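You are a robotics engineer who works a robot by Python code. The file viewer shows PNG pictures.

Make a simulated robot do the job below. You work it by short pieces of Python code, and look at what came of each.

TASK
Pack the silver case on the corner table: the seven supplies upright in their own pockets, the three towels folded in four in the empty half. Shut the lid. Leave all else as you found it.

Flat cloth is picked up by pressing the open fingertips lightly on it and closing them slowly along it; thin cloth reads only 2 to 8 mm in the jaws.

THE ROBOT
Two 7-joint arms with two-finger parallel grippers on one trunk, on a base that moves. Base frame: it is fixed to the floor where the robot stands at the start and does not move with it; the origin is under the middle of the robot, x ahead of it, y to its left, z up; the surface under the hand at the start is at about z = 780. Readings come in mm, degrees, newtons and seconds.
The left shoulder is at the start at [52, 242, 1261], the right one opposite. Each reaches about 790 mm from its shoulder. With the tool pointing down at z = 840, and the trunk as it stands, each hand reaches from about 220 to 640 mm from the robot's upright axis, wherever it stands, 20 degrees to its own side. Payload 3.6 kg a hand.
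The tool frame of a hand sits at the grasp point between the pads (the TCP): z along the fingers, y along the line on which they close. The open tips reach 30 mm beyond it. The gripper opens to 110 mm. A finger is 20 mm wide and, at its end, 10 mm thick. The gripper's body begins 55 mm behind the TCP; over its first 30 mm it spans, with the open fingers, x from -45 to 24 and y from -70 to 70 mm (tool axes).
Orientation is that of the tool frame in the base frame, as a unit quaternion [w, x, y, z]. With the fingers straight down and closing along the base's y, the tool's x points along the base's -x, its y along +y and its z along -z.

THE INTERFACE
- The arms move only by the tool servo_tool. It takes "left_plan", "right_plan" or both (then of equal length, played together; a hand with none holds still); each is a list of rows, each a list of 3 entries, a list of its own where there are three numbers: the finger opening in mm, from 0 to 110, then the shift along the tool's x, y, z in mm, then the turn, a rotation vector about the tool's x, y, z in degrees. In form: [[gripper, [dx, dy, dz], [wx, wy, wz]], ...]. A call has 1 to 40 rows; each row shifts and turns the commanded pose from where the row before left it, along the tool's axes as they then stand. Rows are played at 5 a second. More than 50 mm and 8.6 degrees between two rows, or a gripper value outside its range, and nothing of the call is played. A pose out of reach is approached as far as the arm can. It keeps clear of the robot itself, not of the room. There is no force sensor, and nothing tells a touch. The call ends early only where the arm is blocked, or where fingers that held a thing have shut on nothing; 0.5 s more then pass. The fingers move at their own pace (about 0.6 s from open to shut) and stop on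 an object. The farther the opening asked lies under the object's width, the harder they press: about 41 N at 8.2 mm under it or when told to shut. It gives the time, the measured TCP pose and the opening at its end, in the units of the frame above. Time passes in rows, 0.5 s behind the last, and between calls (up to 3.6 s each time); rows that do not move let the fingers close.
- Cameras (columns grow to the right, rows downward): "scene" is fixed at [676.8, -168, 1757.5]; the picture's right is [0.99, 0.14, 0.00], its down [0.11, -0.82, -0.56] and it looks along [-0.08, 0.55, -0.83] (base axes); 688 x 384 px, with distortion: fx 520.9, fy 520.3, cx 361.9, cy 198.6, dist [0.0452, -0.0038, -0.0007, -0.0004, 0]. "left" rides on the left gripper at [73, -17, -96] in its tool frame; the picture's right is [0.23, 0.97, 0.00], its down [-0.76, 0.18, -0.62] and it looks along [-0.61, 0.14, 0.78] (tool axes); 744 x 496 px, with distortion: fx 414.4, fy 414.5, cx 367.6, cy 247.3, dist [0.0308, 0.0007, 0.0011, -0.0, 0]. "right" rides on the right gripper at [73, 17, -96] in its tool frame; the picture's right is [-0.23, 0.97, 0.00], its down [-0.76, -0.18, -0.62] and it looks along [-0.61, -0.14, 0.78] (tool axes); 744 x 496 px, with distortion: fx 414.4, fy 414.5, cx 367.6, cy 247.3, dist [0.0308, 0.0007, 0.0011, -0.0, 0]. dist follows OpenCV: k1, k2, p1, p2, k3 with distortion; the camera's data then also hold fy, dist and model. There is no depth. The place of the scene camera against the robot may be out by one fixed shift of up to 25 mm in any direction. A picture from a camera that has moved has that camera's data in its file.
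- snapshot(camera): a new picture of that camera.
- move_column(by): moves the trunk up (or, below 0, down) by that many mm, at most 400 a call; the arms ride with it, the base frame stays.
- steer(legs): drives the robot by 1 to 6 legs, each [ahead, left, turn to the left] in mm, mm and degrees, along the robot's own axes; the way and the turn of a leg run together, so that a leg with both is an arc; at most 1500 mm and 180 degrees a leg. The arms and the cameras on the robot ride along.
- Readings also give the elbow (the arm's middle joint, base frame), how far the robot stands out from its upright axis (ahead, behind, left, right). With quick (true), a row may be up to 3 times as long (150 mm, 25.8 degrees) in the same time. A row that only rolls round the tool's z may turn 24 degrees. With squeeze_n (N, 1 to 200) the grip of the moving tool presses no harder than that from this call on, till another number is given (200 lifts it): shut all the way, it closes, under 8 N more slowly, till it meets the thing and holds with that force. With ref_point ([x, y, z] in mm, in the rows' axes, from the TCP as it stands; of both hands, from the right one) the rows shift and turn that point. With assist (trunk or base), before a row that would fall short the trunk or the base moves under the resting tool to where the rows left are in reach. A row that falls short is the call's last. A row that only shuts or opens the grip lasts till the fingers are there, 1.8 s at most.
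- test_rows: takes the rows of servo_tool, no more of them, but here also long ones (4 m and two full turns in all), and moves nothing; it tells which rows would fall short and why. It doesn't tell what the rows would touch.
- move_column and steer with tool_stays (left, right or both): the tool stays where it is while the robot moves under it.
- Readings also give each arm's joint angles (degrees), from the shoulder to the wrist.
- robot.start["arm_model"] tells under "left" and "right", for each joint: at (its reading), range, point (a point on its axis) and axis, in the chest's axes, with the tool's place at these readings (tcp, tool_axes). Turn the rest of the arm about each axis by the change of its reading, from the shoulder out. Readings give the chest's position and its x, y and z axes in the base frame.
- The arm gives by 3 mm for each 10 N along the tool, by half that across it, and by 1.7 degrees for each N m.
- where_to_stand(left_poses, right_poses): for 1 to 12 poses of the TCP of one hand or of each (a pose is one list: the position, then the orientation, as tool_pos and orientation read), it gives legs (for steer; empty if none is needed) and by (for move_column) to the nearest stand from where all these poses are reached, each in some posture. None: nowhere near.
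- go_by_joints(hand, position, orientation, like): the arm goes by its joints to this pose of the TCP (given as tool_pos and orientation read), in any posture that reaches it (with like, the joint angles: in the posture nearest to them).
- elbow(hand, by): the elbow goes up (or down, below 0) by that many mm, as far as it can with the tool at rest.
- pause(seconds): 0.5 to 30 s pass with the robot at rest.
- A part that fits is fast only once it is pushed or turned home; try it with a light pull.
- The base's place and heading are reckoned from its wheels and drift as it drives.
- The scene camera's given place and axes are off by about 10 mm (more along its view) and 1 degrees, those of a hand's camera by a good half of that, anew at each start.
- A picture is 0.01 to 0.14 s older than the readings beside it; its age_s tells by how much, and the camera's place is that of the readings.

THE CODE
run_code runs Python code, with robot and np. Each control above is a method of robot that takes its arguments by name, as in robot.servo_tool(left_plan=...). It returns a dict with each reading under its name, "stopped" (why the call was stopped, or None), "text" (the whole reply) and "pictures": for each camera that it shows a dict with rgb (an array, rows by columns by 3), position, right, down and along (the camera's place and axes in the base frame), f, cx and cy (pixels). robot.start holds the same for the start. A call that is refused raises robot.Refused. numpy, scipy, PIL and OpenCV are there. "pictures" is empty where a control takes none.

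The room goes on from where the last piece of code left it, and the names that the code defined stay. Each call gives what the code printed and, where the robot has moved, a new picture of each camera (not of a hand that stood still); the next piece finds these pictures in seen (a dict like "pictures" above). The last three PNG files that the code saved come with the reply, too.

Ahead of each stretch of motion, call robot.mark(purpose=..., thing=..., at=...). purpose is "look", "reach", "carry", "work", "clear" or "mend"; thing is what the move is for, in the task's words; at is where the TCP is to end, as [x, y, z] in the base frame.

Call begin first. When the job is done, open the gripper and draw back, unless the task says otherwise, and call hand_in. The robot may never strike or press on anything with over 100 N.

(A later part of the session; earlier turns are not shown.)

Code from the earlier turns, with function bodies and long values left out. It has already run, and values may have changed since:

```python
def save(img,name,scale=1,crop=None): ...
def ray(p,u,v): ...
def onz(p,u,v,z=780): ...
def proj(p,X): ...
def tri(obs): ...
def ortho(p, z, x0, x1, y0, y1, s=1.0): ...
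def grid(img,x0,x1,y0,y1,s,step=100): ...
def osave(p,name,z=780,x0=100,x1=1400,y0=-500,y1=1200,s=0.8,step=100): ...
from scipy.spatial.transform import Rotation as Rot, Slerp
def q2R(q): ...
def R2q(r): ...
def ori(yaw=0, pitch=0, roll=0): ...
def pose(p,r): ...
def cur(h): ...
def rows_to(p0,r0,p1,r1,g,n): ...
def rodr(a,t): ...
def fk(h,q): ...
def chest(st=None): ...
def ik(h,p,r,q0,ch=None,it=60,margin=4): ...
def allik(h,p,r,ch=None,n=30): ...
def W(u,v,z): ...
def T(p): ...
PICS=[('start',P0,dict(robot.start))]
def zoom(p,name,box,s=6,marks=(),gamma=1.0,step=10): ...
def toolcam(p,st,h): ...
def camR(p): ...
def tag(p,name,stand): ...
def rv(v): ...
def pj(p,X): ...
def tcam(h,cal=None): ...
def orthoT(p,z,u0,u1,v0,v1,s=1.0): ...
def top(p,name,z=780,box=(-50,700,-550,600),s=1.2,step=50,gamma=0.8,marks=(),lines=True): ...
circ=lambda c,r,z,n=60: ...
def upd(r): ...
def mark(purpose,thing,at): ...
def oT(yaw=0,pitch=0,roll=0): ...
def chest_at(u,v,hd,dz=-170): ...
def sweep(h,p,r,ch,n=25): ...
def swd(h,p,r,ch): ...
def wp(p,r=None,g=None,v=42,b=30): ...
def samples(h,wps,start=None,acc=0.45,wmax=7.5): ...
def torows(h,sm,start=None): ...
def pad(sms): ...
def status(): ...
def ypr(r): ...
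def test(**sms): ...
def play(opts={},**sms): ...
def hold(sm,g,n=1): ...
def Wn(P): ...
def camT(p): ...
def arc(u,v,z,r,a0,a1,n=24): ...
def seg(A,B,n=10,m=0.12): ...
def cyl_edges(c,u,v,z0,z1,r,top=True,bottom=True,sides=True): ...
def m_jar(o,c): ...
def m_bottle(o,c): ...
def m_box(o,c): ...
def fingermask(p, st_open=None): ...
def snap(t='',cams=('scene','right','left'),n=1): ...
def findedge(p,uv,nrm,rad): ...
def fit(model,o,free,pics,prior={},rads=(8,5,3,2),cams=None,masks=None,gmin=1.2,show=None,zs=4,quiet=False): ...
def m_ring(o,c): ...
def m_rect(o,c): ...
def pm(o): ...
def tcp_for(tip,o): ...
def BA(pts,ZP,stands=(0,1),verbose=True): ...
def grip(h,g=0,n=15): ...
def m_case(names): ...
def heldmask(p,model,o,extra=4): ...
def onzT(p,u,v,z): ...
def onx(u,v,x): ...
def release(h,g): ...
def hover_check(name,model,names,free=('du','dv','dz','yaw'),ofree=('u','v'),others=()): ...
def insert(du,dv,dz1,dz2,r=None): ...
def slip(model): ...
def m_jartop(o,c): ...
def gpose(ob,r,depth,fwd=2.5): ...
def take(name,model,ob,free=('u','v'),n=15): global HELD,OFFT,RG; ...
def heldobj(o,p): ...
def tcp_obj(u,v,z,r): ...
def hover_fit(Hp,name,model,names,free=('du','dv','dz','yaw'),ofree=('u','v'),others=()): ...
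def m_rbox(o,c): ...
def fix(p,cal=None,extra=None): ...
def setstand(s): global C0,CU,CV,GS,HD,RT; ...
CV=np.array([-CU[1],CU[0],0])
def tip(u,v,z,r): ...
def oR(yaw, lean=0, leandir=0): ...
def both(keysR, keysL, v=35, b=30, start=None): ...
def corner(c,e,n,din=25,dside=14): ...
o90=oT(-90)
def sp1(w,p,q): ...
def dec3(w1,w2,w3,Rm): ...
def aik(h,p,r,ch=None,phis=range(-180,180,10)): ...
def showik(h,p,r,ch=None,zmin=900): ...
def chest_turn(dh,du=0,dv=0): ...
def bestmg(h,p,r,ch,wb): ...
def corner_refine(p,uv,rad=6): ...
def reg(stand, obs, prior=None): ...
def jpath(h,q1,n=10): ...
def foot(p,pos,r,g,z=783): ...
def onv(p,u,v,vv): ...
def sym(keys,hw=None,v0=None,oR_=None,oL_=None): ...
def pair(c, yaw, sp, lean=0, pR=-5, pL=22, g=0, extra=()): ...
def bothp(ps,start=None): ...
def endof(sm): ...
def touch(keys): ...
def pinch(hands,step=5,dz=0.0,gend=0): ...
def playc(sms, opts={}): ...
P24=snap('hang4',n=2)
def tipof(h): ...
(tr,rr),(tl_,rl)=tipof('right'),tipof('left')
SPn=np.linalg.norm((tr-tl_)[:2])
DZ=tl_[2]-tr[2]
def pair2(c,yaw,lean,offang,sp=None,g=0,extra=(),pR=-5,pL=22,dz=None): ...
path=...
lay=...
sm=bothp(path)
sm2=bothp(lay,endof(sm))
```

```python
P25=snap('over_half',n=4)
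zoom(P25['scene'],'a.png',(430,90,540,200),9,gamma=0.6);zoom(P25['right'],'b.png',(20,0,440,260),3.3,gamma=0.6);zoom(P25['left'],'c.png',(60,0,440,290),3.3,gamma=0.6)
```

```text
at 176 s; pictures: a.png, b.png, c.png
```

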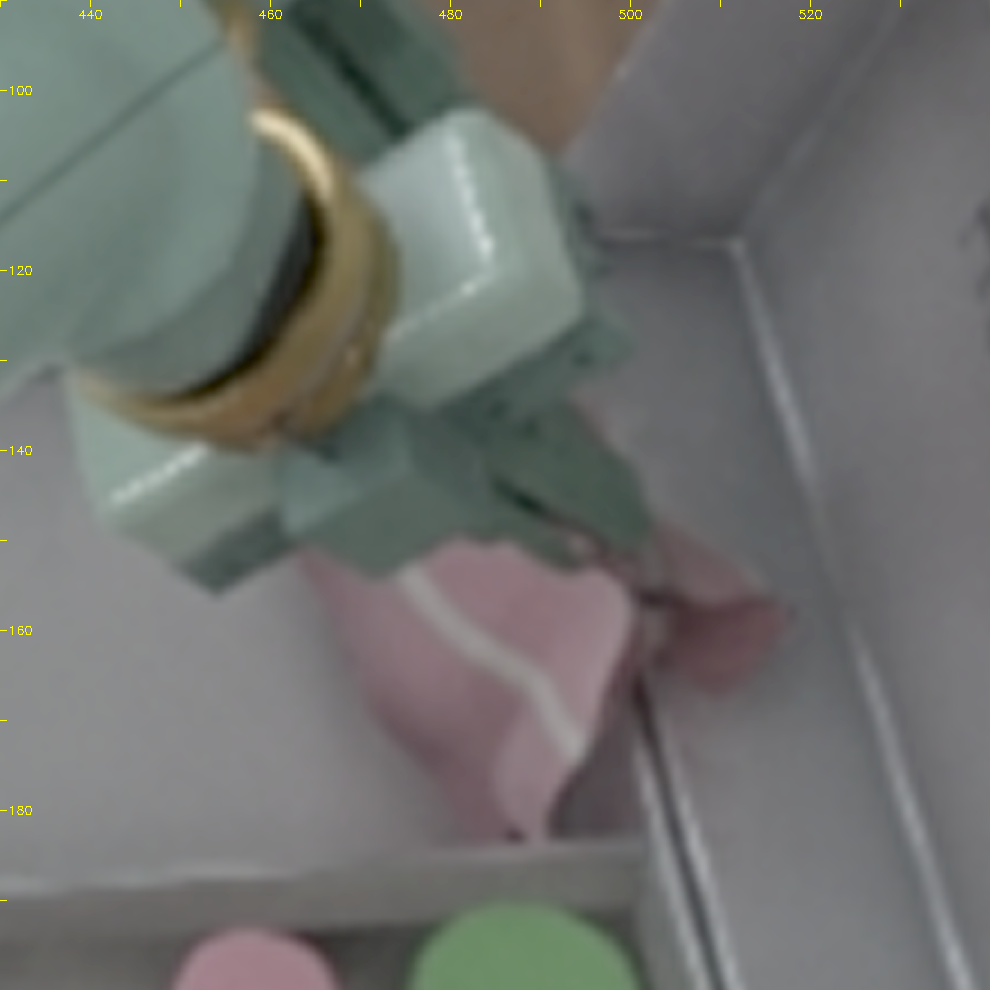

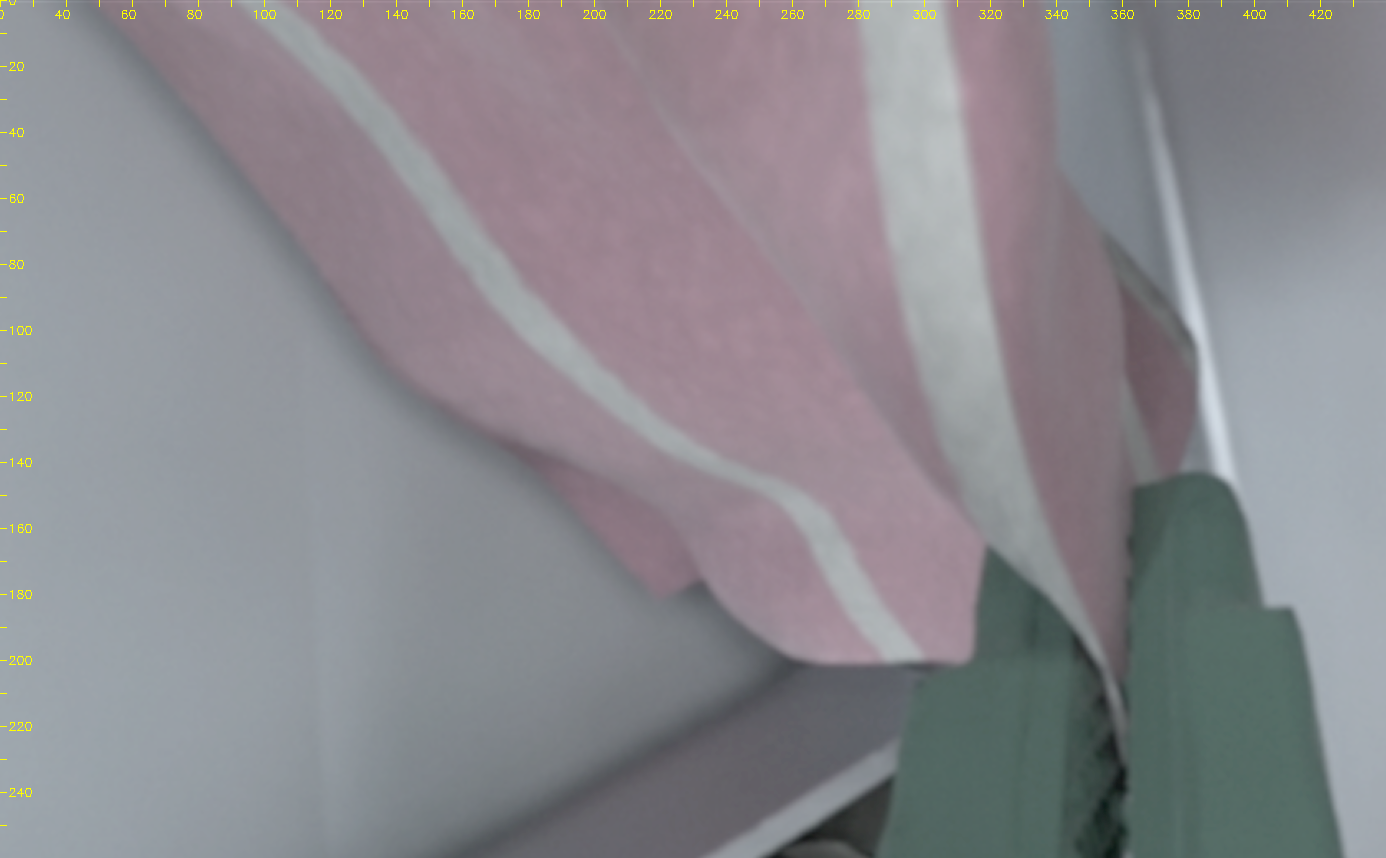

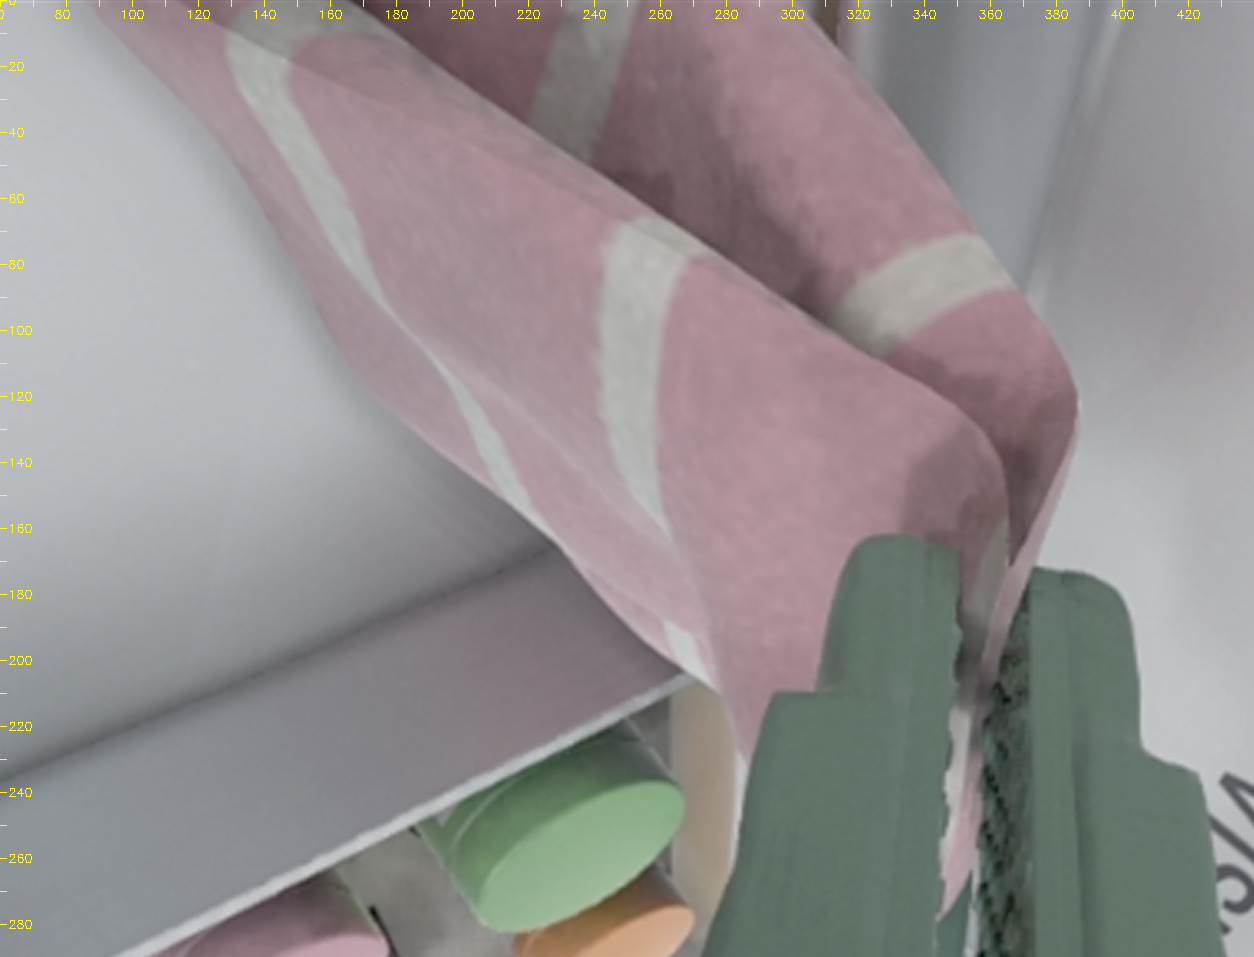

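```python
lay=[pair2((462,48,900),-90,42,35,extra=(12,15),dz=18),pair2((420,48,845),-90,32,50,extra=(14,15),dz=16),pair2((392,48,812),-90,23,70,sp=SPn-2,extra=(12,),dz=15)]
sm=bothp(lay);r=test(**sm)
if 'every row' in r['text']: play(**sm);P26=snap('laid_in',n=3);status()
```

```text
12 rows; test: every row is in reach
right 12 rows; err [-0.7  0.3  0.7] 0.19 open 3.5
left 12 rows; err [ 0.5  0.6 -0.4] 0.07 open 5.1
right [393.7   0.7 835.1] yaw/pitch/roll [-90.2  -5.1  23.1] open 3.5 q [ 104.    4. -109.   60. -118.   68.  -45.] elb [ 141. -233. 1084.]
left [381.6 104.8 837.2] yaw/pitch/roll [-90.   22.1  23. ] open 5.1 q [ 81.  25. -69.  75.  90. -74. -31.] elb [ 83. 352. 989.]
chest [-198.8   -8.4 1097. ] t 179.1
at 179 s; pictures: scene, right, left
```

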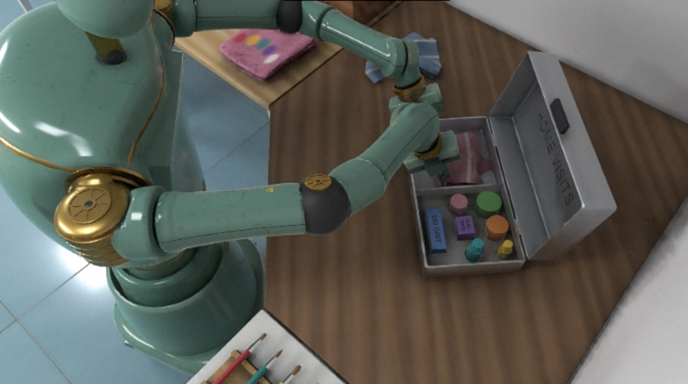

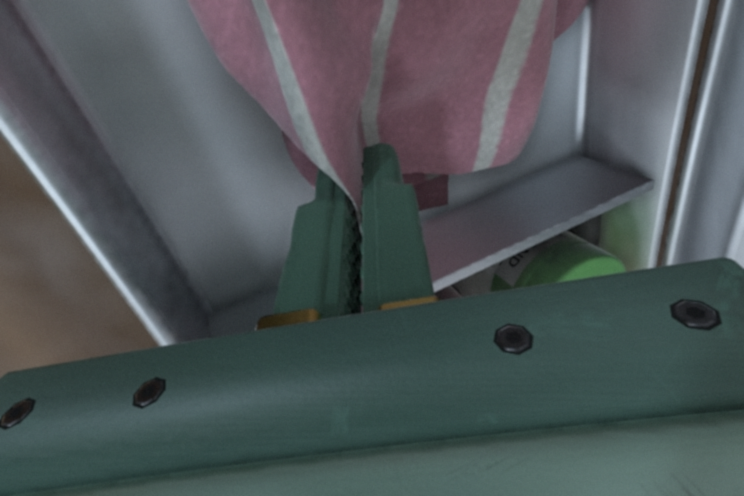

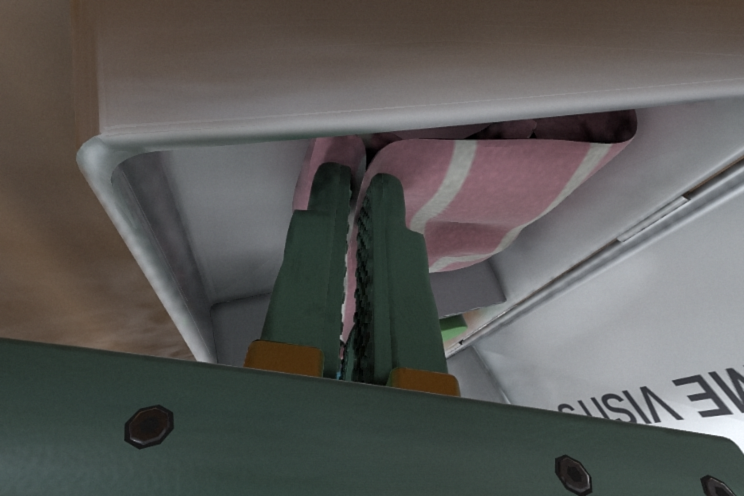

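```python
zoom(P26['scene'],'a.png',(410,110,510,200),10,gamma=0.6);zoom(P26['right'],'b.png',(170,0,620,260),3.2,gamma=0.6);zoom(P26['left'],'c.png',(270,90,660,300),3.7,gamma=0.6)
for uv in((448,205),(448,175),(585,5),(523,150),(283,140)):print(uv,onzT(P26['right'],*uv,786))
for uv in((636,135),(535,135),(505,250)):print(uv,onzT(P26['left'],*uv,790))
```

```text
(448, 205) [447.3 -35.6 786. ]
(448, 175) [449.3 -21.1 786. ]
(585, 5) [519.6  27.6 786. ]
(523, 150) [488.9 -23.7 786. ]
(283, 140) [385.6  17.2 786. ]
(636, 135) [549.3  79.1 790. ]
(535, 135) [482.   87.1 790. ]
(505, 250) [542.  -39.1 790. ]
at 179 s; pictures: a.png, b.png, c.png
```

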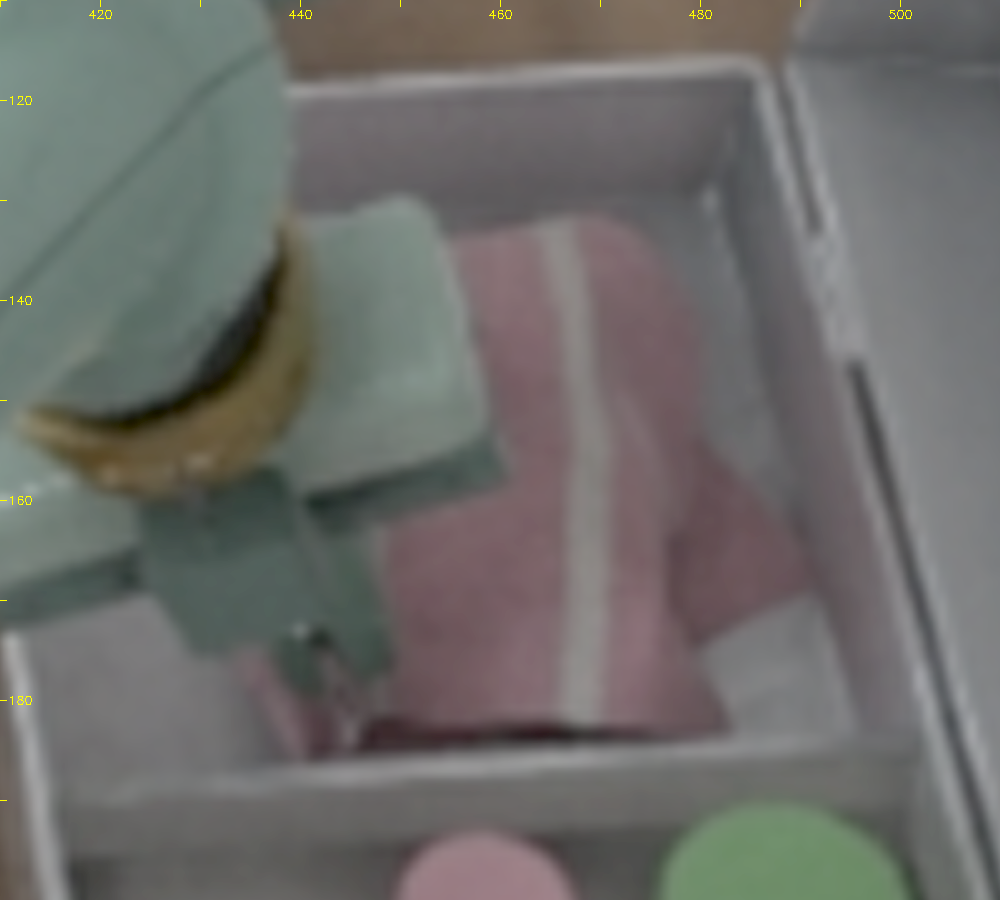

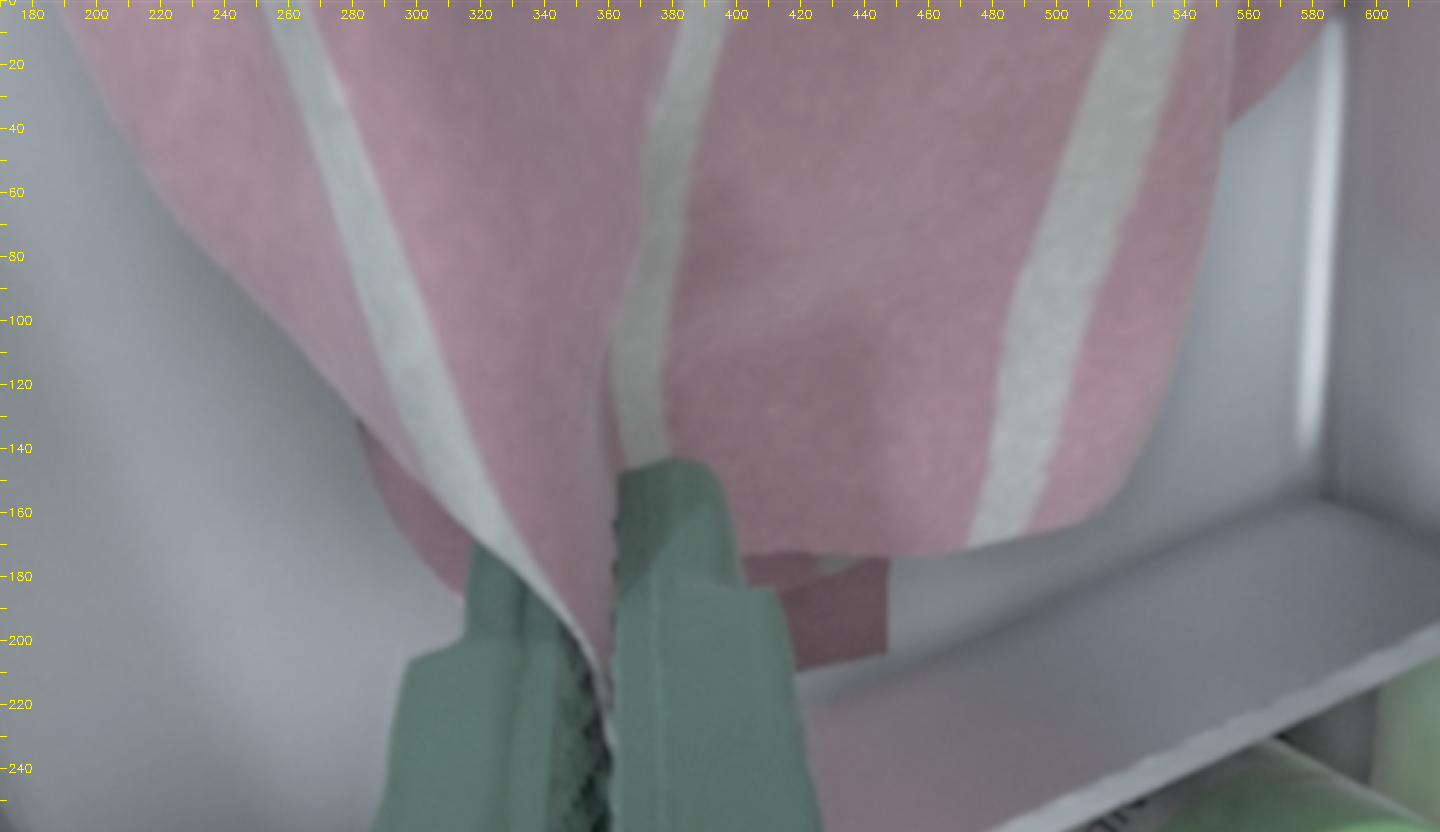

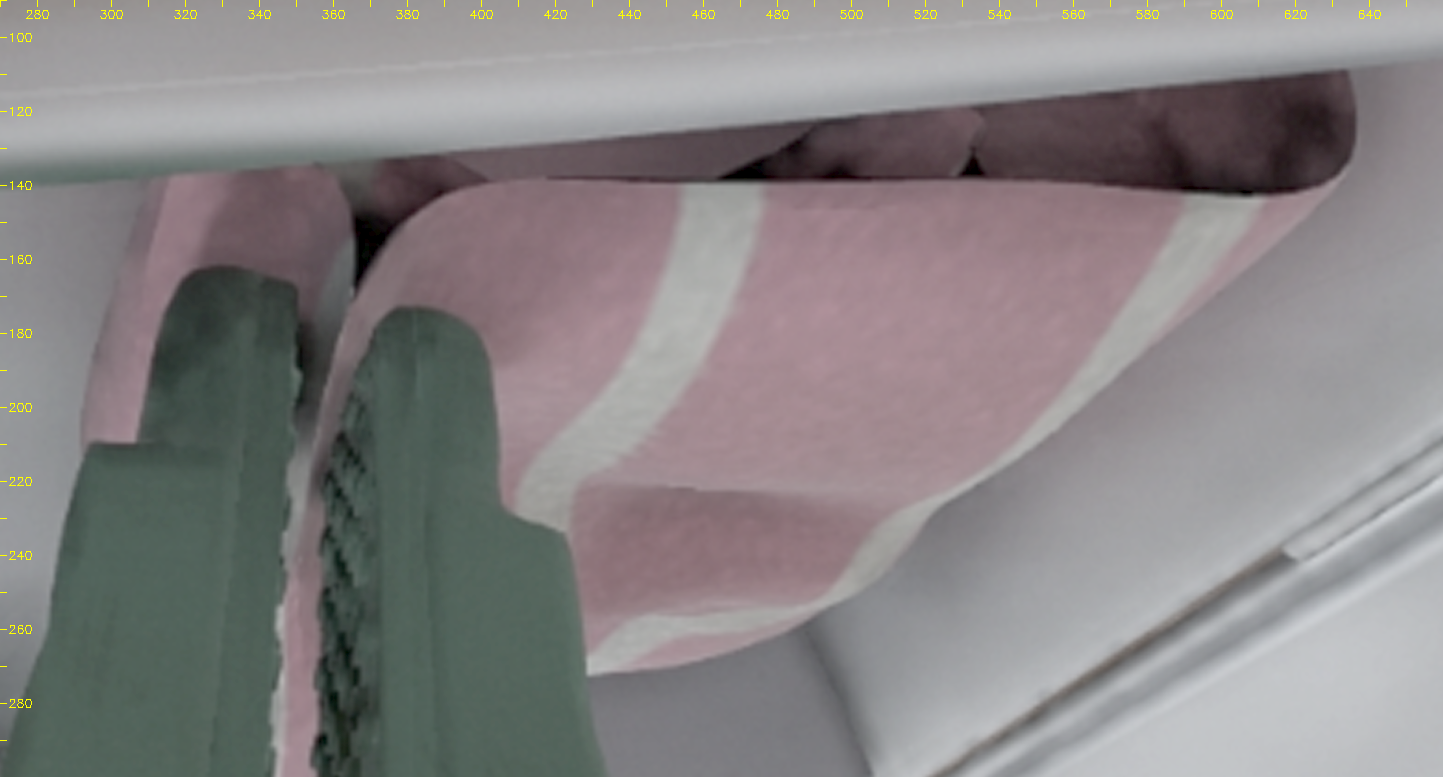

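```python
(tr,rr),(tl_,rl)=tipof('right'),tipof('left')
mark('mend','the pink towel',W(290,0,1135))
release('left',26)
kR=[((tr[0]-10,tr[1],tr[2]+35),rr,0,20,15),((375,5,930),oR(-90,15),0,30,40),((340,0,1090),oR(-90,5),0,30,40),((290,-10,1110),o90,0,30)]
kL=[((tl_[0]-18,tl_[1]+12,tl_[2]+50),rl,26),((300,200,930),oT(-90,18),36),((200,240,950),oT(-90,12),36),((170,240,950),oT(-90,12),36)]
sm=both(kR,kL);r=test(**sm)
if 'every row' in r['text']: play(**sm);P27=snap('rehang',n=2);status()
```

```text
open 26.1
17 rows; test: every row is in reach
right 17 rows; err [ 1.  -0.1  0.3] 0.33 open 3.1
left 17 rows; err [1.  0.4 1.4] 0.45 open 35.1
right [ 291.   -10.1 1140.3] yaw/pitch/roll [-89.7  -0.   -0.3] open 3.1 q [ 139.   -2. -109.   47.  -95.  125.  -86.] elb [  88. -204. 1261.]
left [171.  246.7 980.7] yaw/pitch/roll [-89.9  11.9  -0.4] open 35.1 q [ 106.   60.  -78.  115.  141. -113.    2.] elb [ -17.  496. 1103.]
chest [-198.6   -8.6 1096.1] t 183.9
at 185 s; pictures: scene, right, left
```

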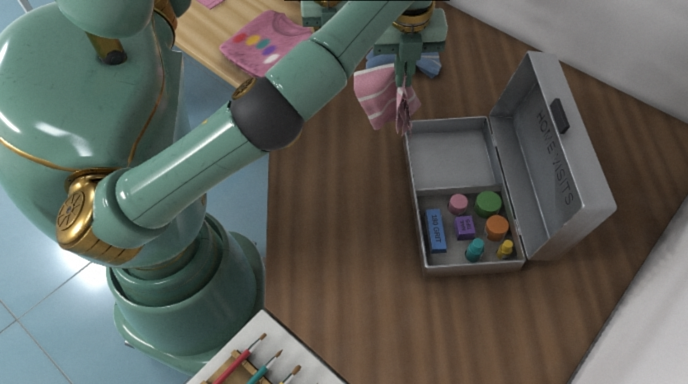

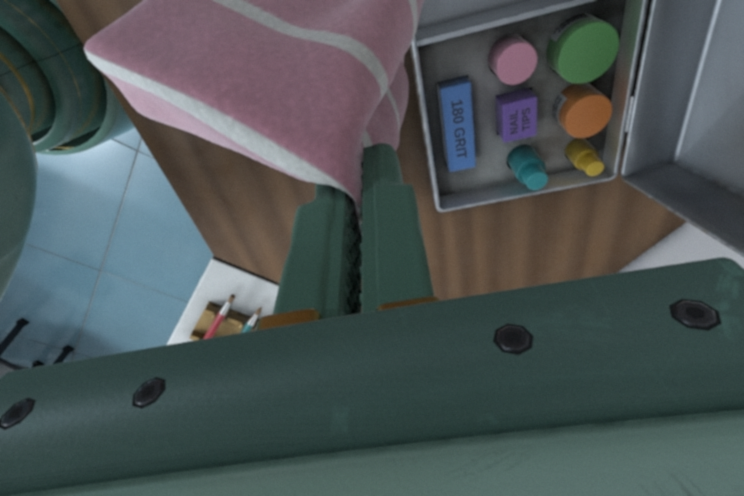

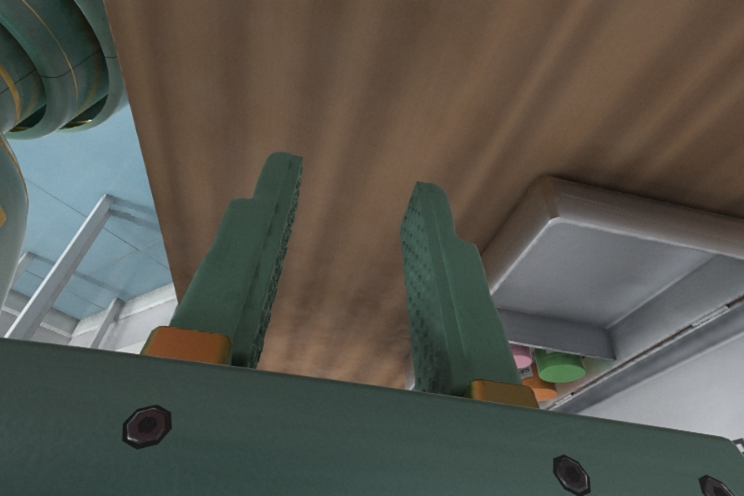

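```python
status()
PP = snap('n0', ['scene','left','right'], 1) if False else None
import inspect
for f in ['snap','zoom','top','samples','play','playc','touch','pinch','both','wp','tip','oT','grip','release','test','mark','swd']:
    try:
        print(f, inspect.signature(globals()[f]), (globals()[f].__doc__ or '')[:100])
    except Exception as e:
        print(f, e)
```

```text
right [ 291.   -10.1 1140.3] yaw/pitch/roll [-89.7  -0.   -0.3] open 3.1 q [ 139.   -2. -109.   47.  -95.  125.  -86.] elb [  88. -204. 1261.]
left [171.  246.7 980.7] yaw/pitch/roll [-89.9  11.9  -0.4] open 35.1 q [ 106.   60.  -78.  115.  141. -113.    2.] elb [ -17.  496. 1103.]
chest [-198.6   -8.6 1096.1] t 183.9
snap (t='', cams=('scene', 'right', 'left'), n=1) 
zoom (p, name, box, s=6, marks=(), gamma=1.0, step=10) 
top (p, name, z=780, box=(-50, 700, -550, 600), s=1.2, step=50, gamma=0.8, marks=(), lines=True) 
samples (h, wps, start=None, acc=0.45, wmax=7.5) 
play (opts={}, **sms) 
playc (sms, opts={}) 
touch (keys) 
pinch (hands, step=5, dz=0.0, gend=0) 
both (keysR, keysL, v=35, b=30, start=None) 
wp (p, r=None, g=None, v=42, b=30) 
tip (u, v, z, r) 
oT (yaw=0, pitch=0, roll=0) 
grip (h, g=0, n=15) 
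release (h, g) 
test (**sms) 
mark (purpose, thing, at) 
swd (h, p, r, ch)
at 185 s; pictures: none, as the robot has not moved
```

```python
P = snap('n0')
print(P.keys())
from PIL import Image
for k in P:
    Image.fromarray(P[k]['rgb']).resize((P[k]['rgb'].shape[1]*2,P[k]['rgb'].shape[0]*2),Image.LANCZOS).save(f'n0_{k}.png')
```

```text
dict_keys(['scene', 'right', 'left'])
at 185 s; pictures: n0_scene.png, n0_right.png, n0_left.png
```

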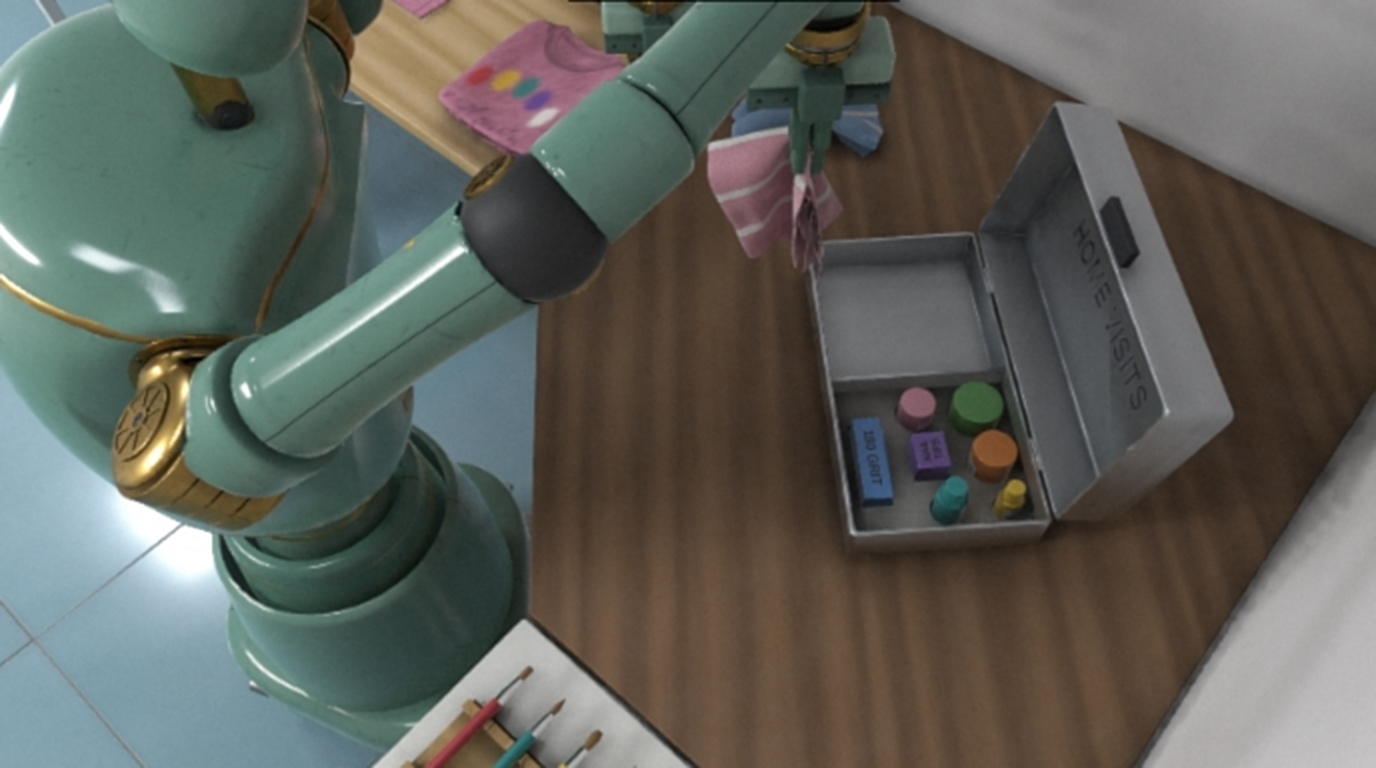

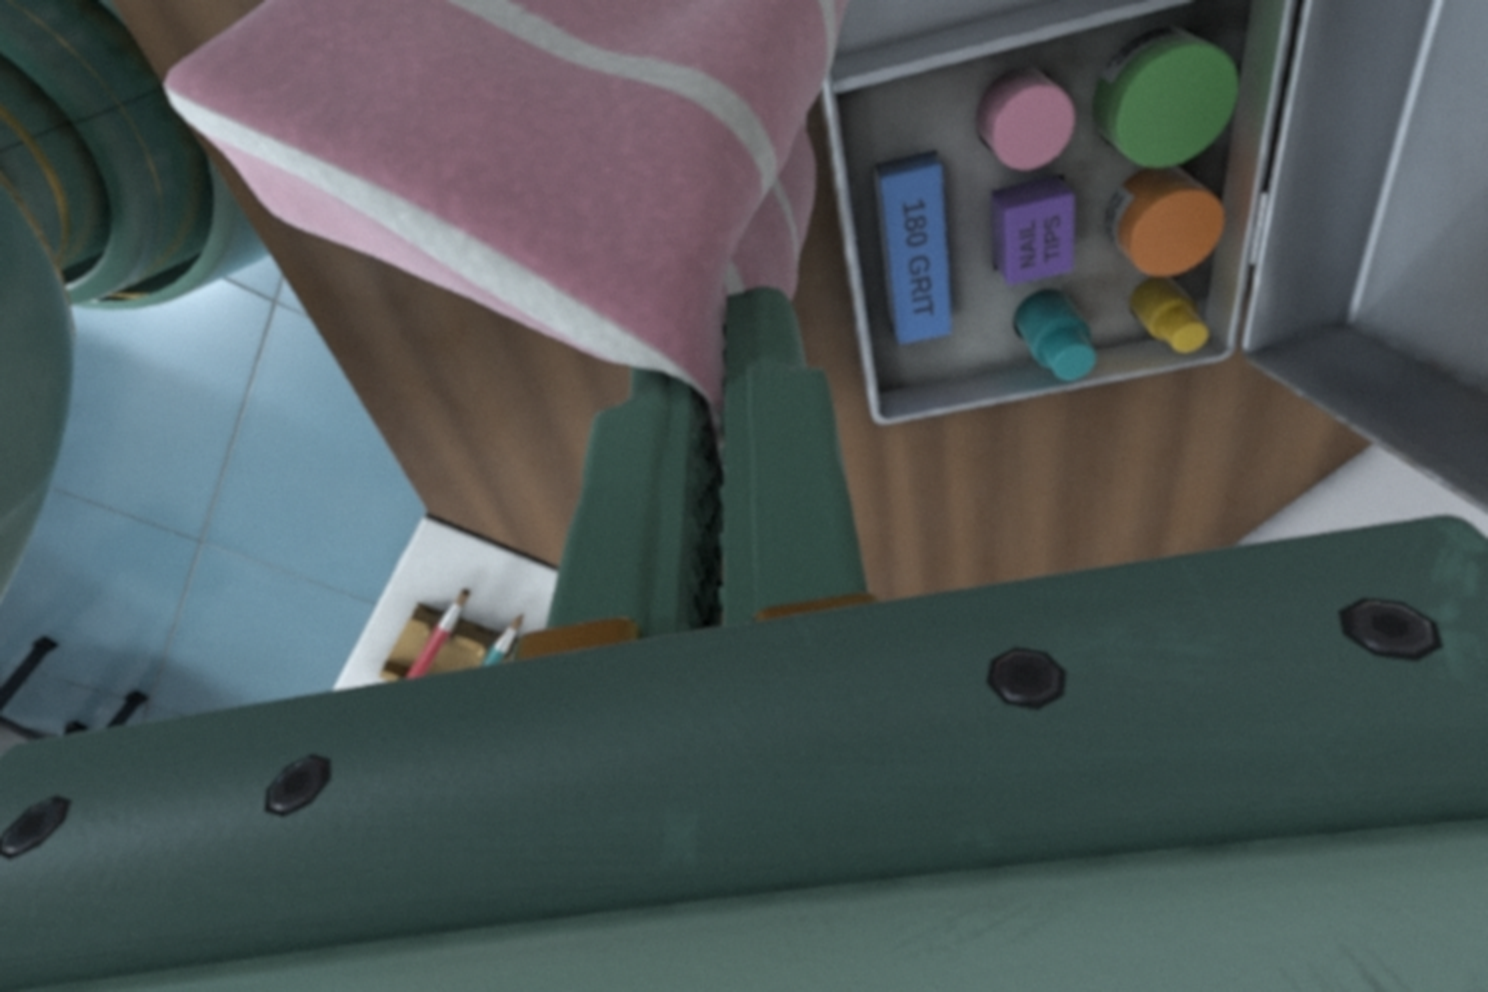

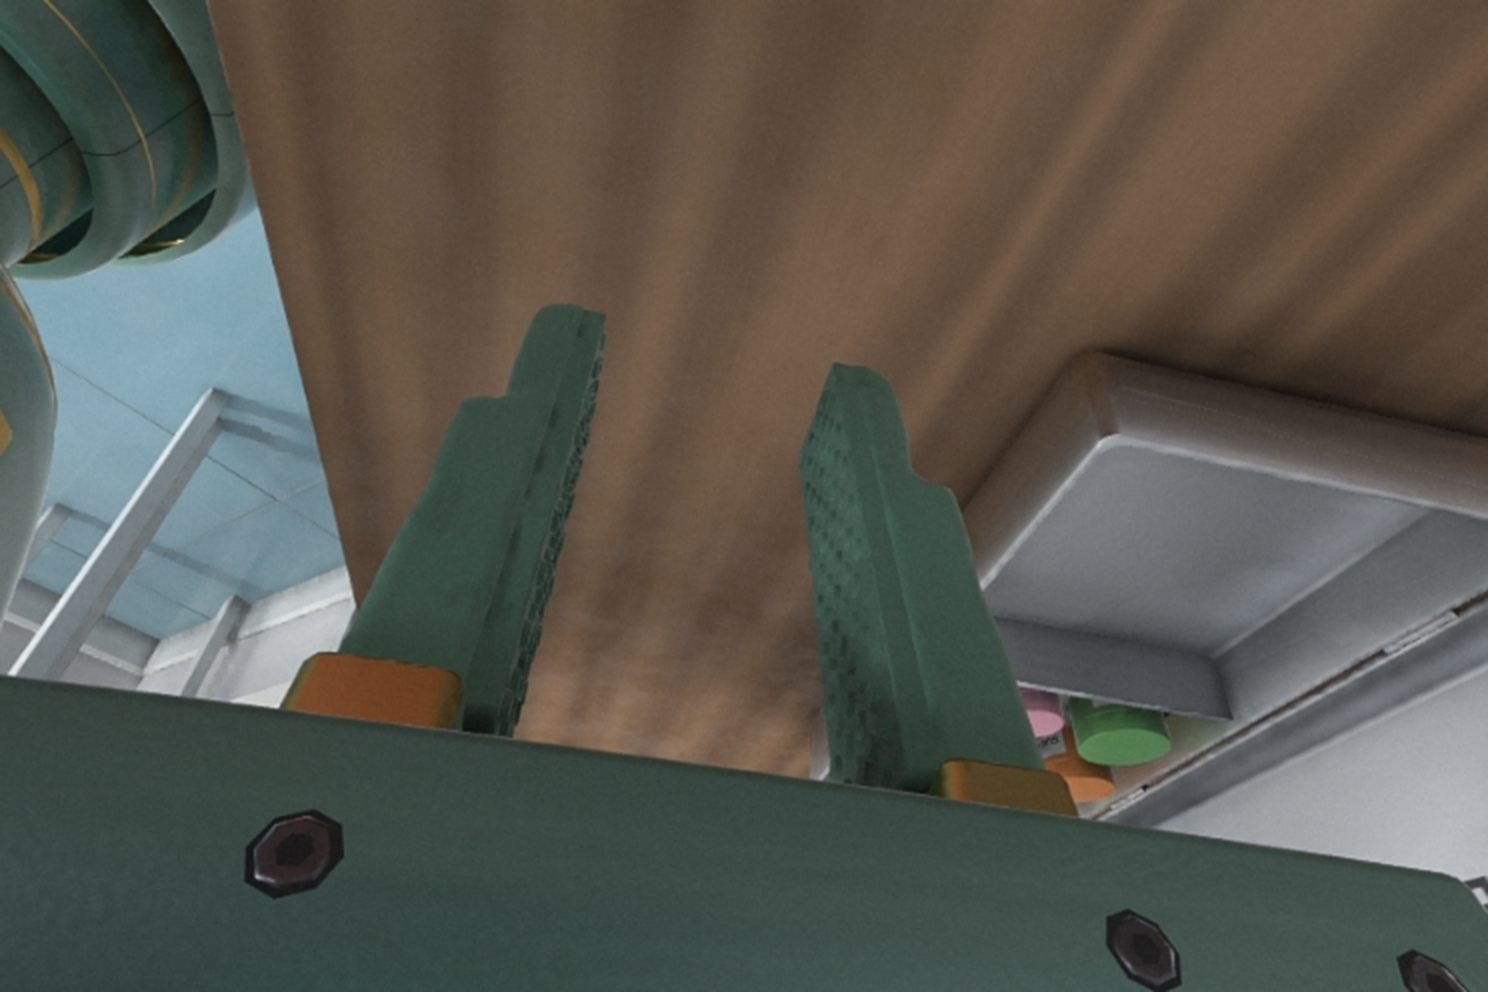

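```python
P = snap('n0', ('scene','right'), 4)
zoom(P['scene'],'z1.png',(340,40,450,150),s=10,gamma=0.8)
zoom(P['right'],'z2.png',(60,0,440,240),s=4,gamma=0.8,step=20)
```

```text
at 185 s; pictures: z1.png, z2.png
```

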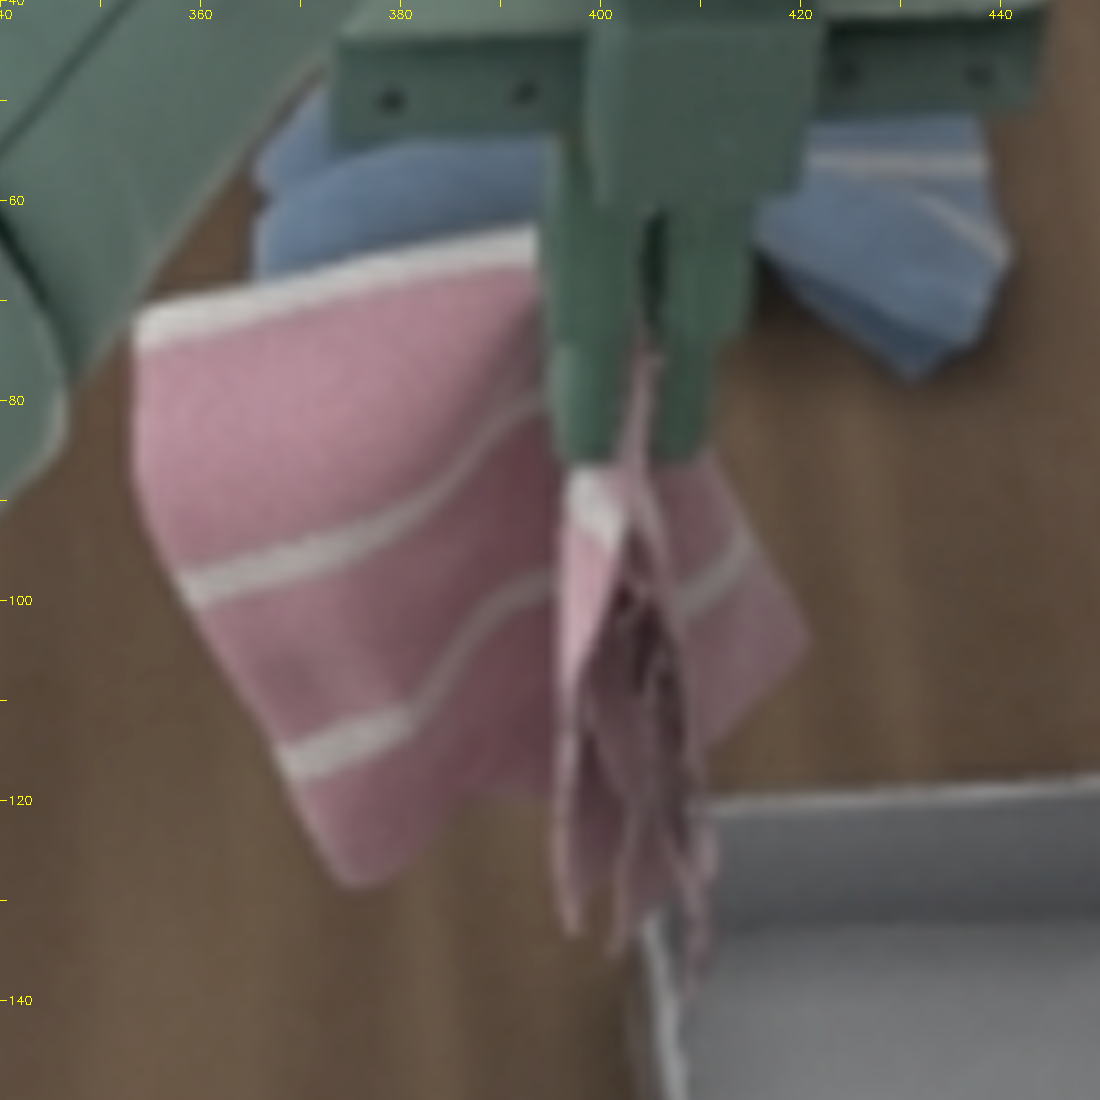

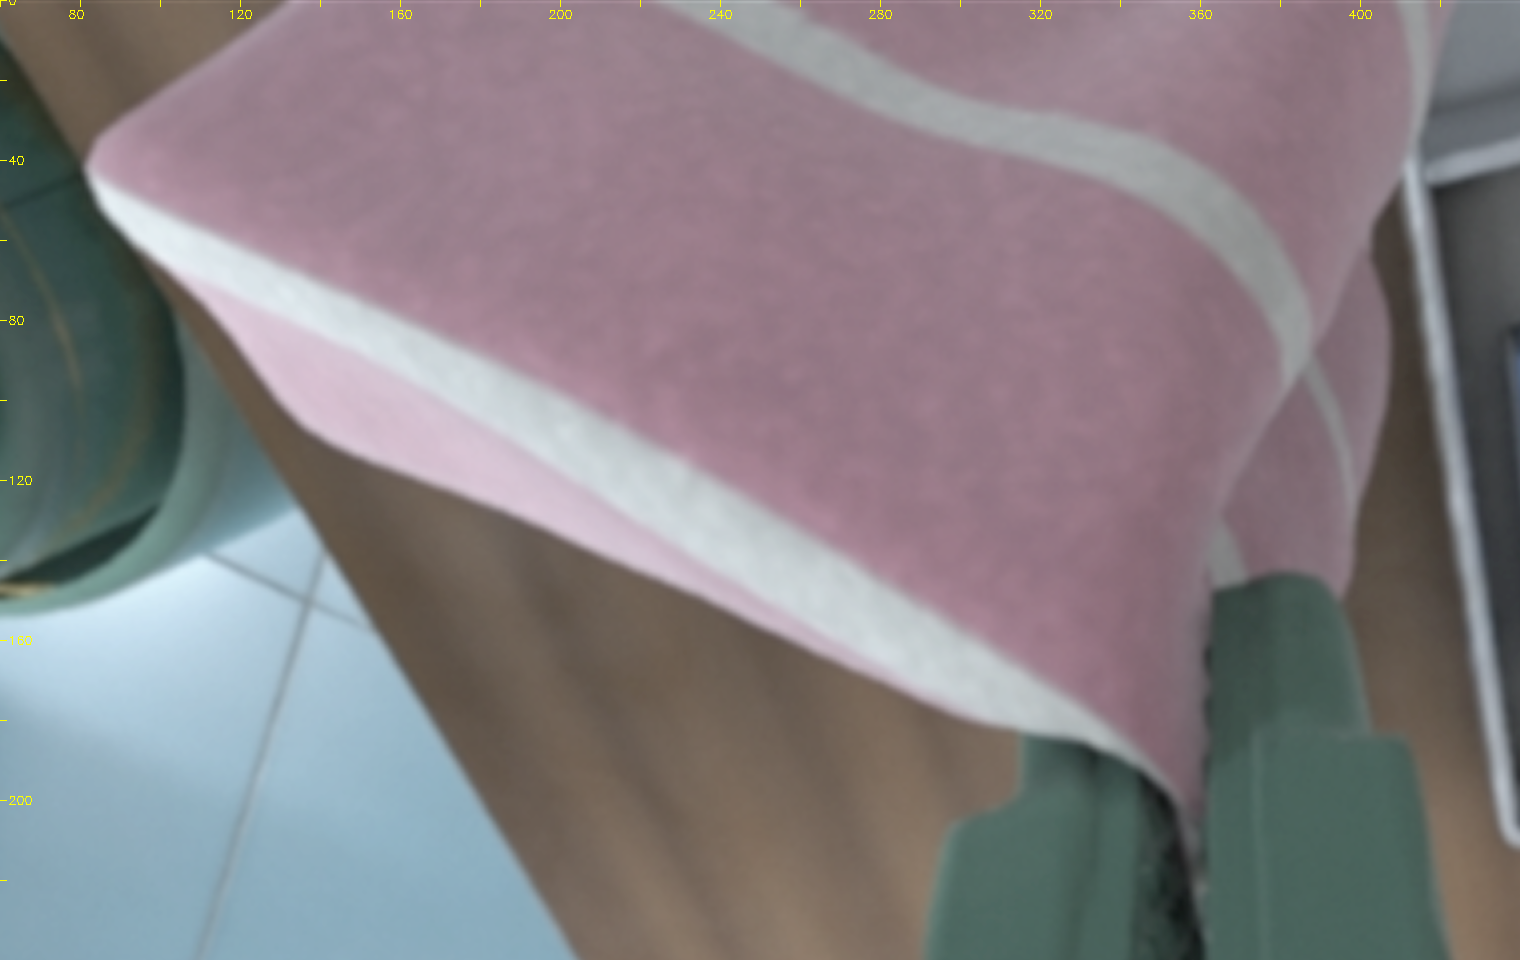

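```python
def sheet(idx, cam, name, crop=None, s=1.0, cols=3):
    ims=[]
    for i in idx:
        d = PICS[i][1] if cam in PICS[i][1] else PICS[i][2]
        if cam not in d: 
            print(i,'no',cam); continue
        im=Image.fromarray(d[cam]['rgb'])
        if crop: im=im.crop(crop)
        im=im.resize((int(im.width*s),int(im.height*s)),Image.LANCZOS)
        from PIL import ImageDraw
        ImageDraw.Draw(im).text((3,3),f'{i} {PICS[i][0]}',fill=(255,255,0))
        ims.append(im)
    w,h=ims[0].size
    rows=(len(ims)+cols-1)//cols
    S=Image.new('RGB',(w*cols,h*rows))
    for k,im in enumerate(ims): S.paste(im,((k%cols)*w,(k//cols)*h))
    S.save(name)
sheet([49,50,51,54,57,58,59,60,62,63,64,66],'scene','s1.png',crop=(250,20,560,290),s=1.6,cols=4)
sheet([58,59,60,62,63,64,66,67],'right','s2.png',s=0.7,cols=3)
sheet([58,59,60,62,63,64,66,67],'left','s3.png',s=0.7,cols=3)
```

```text
at 185 s; pictures: s1.png, s2.png, s3.png
```

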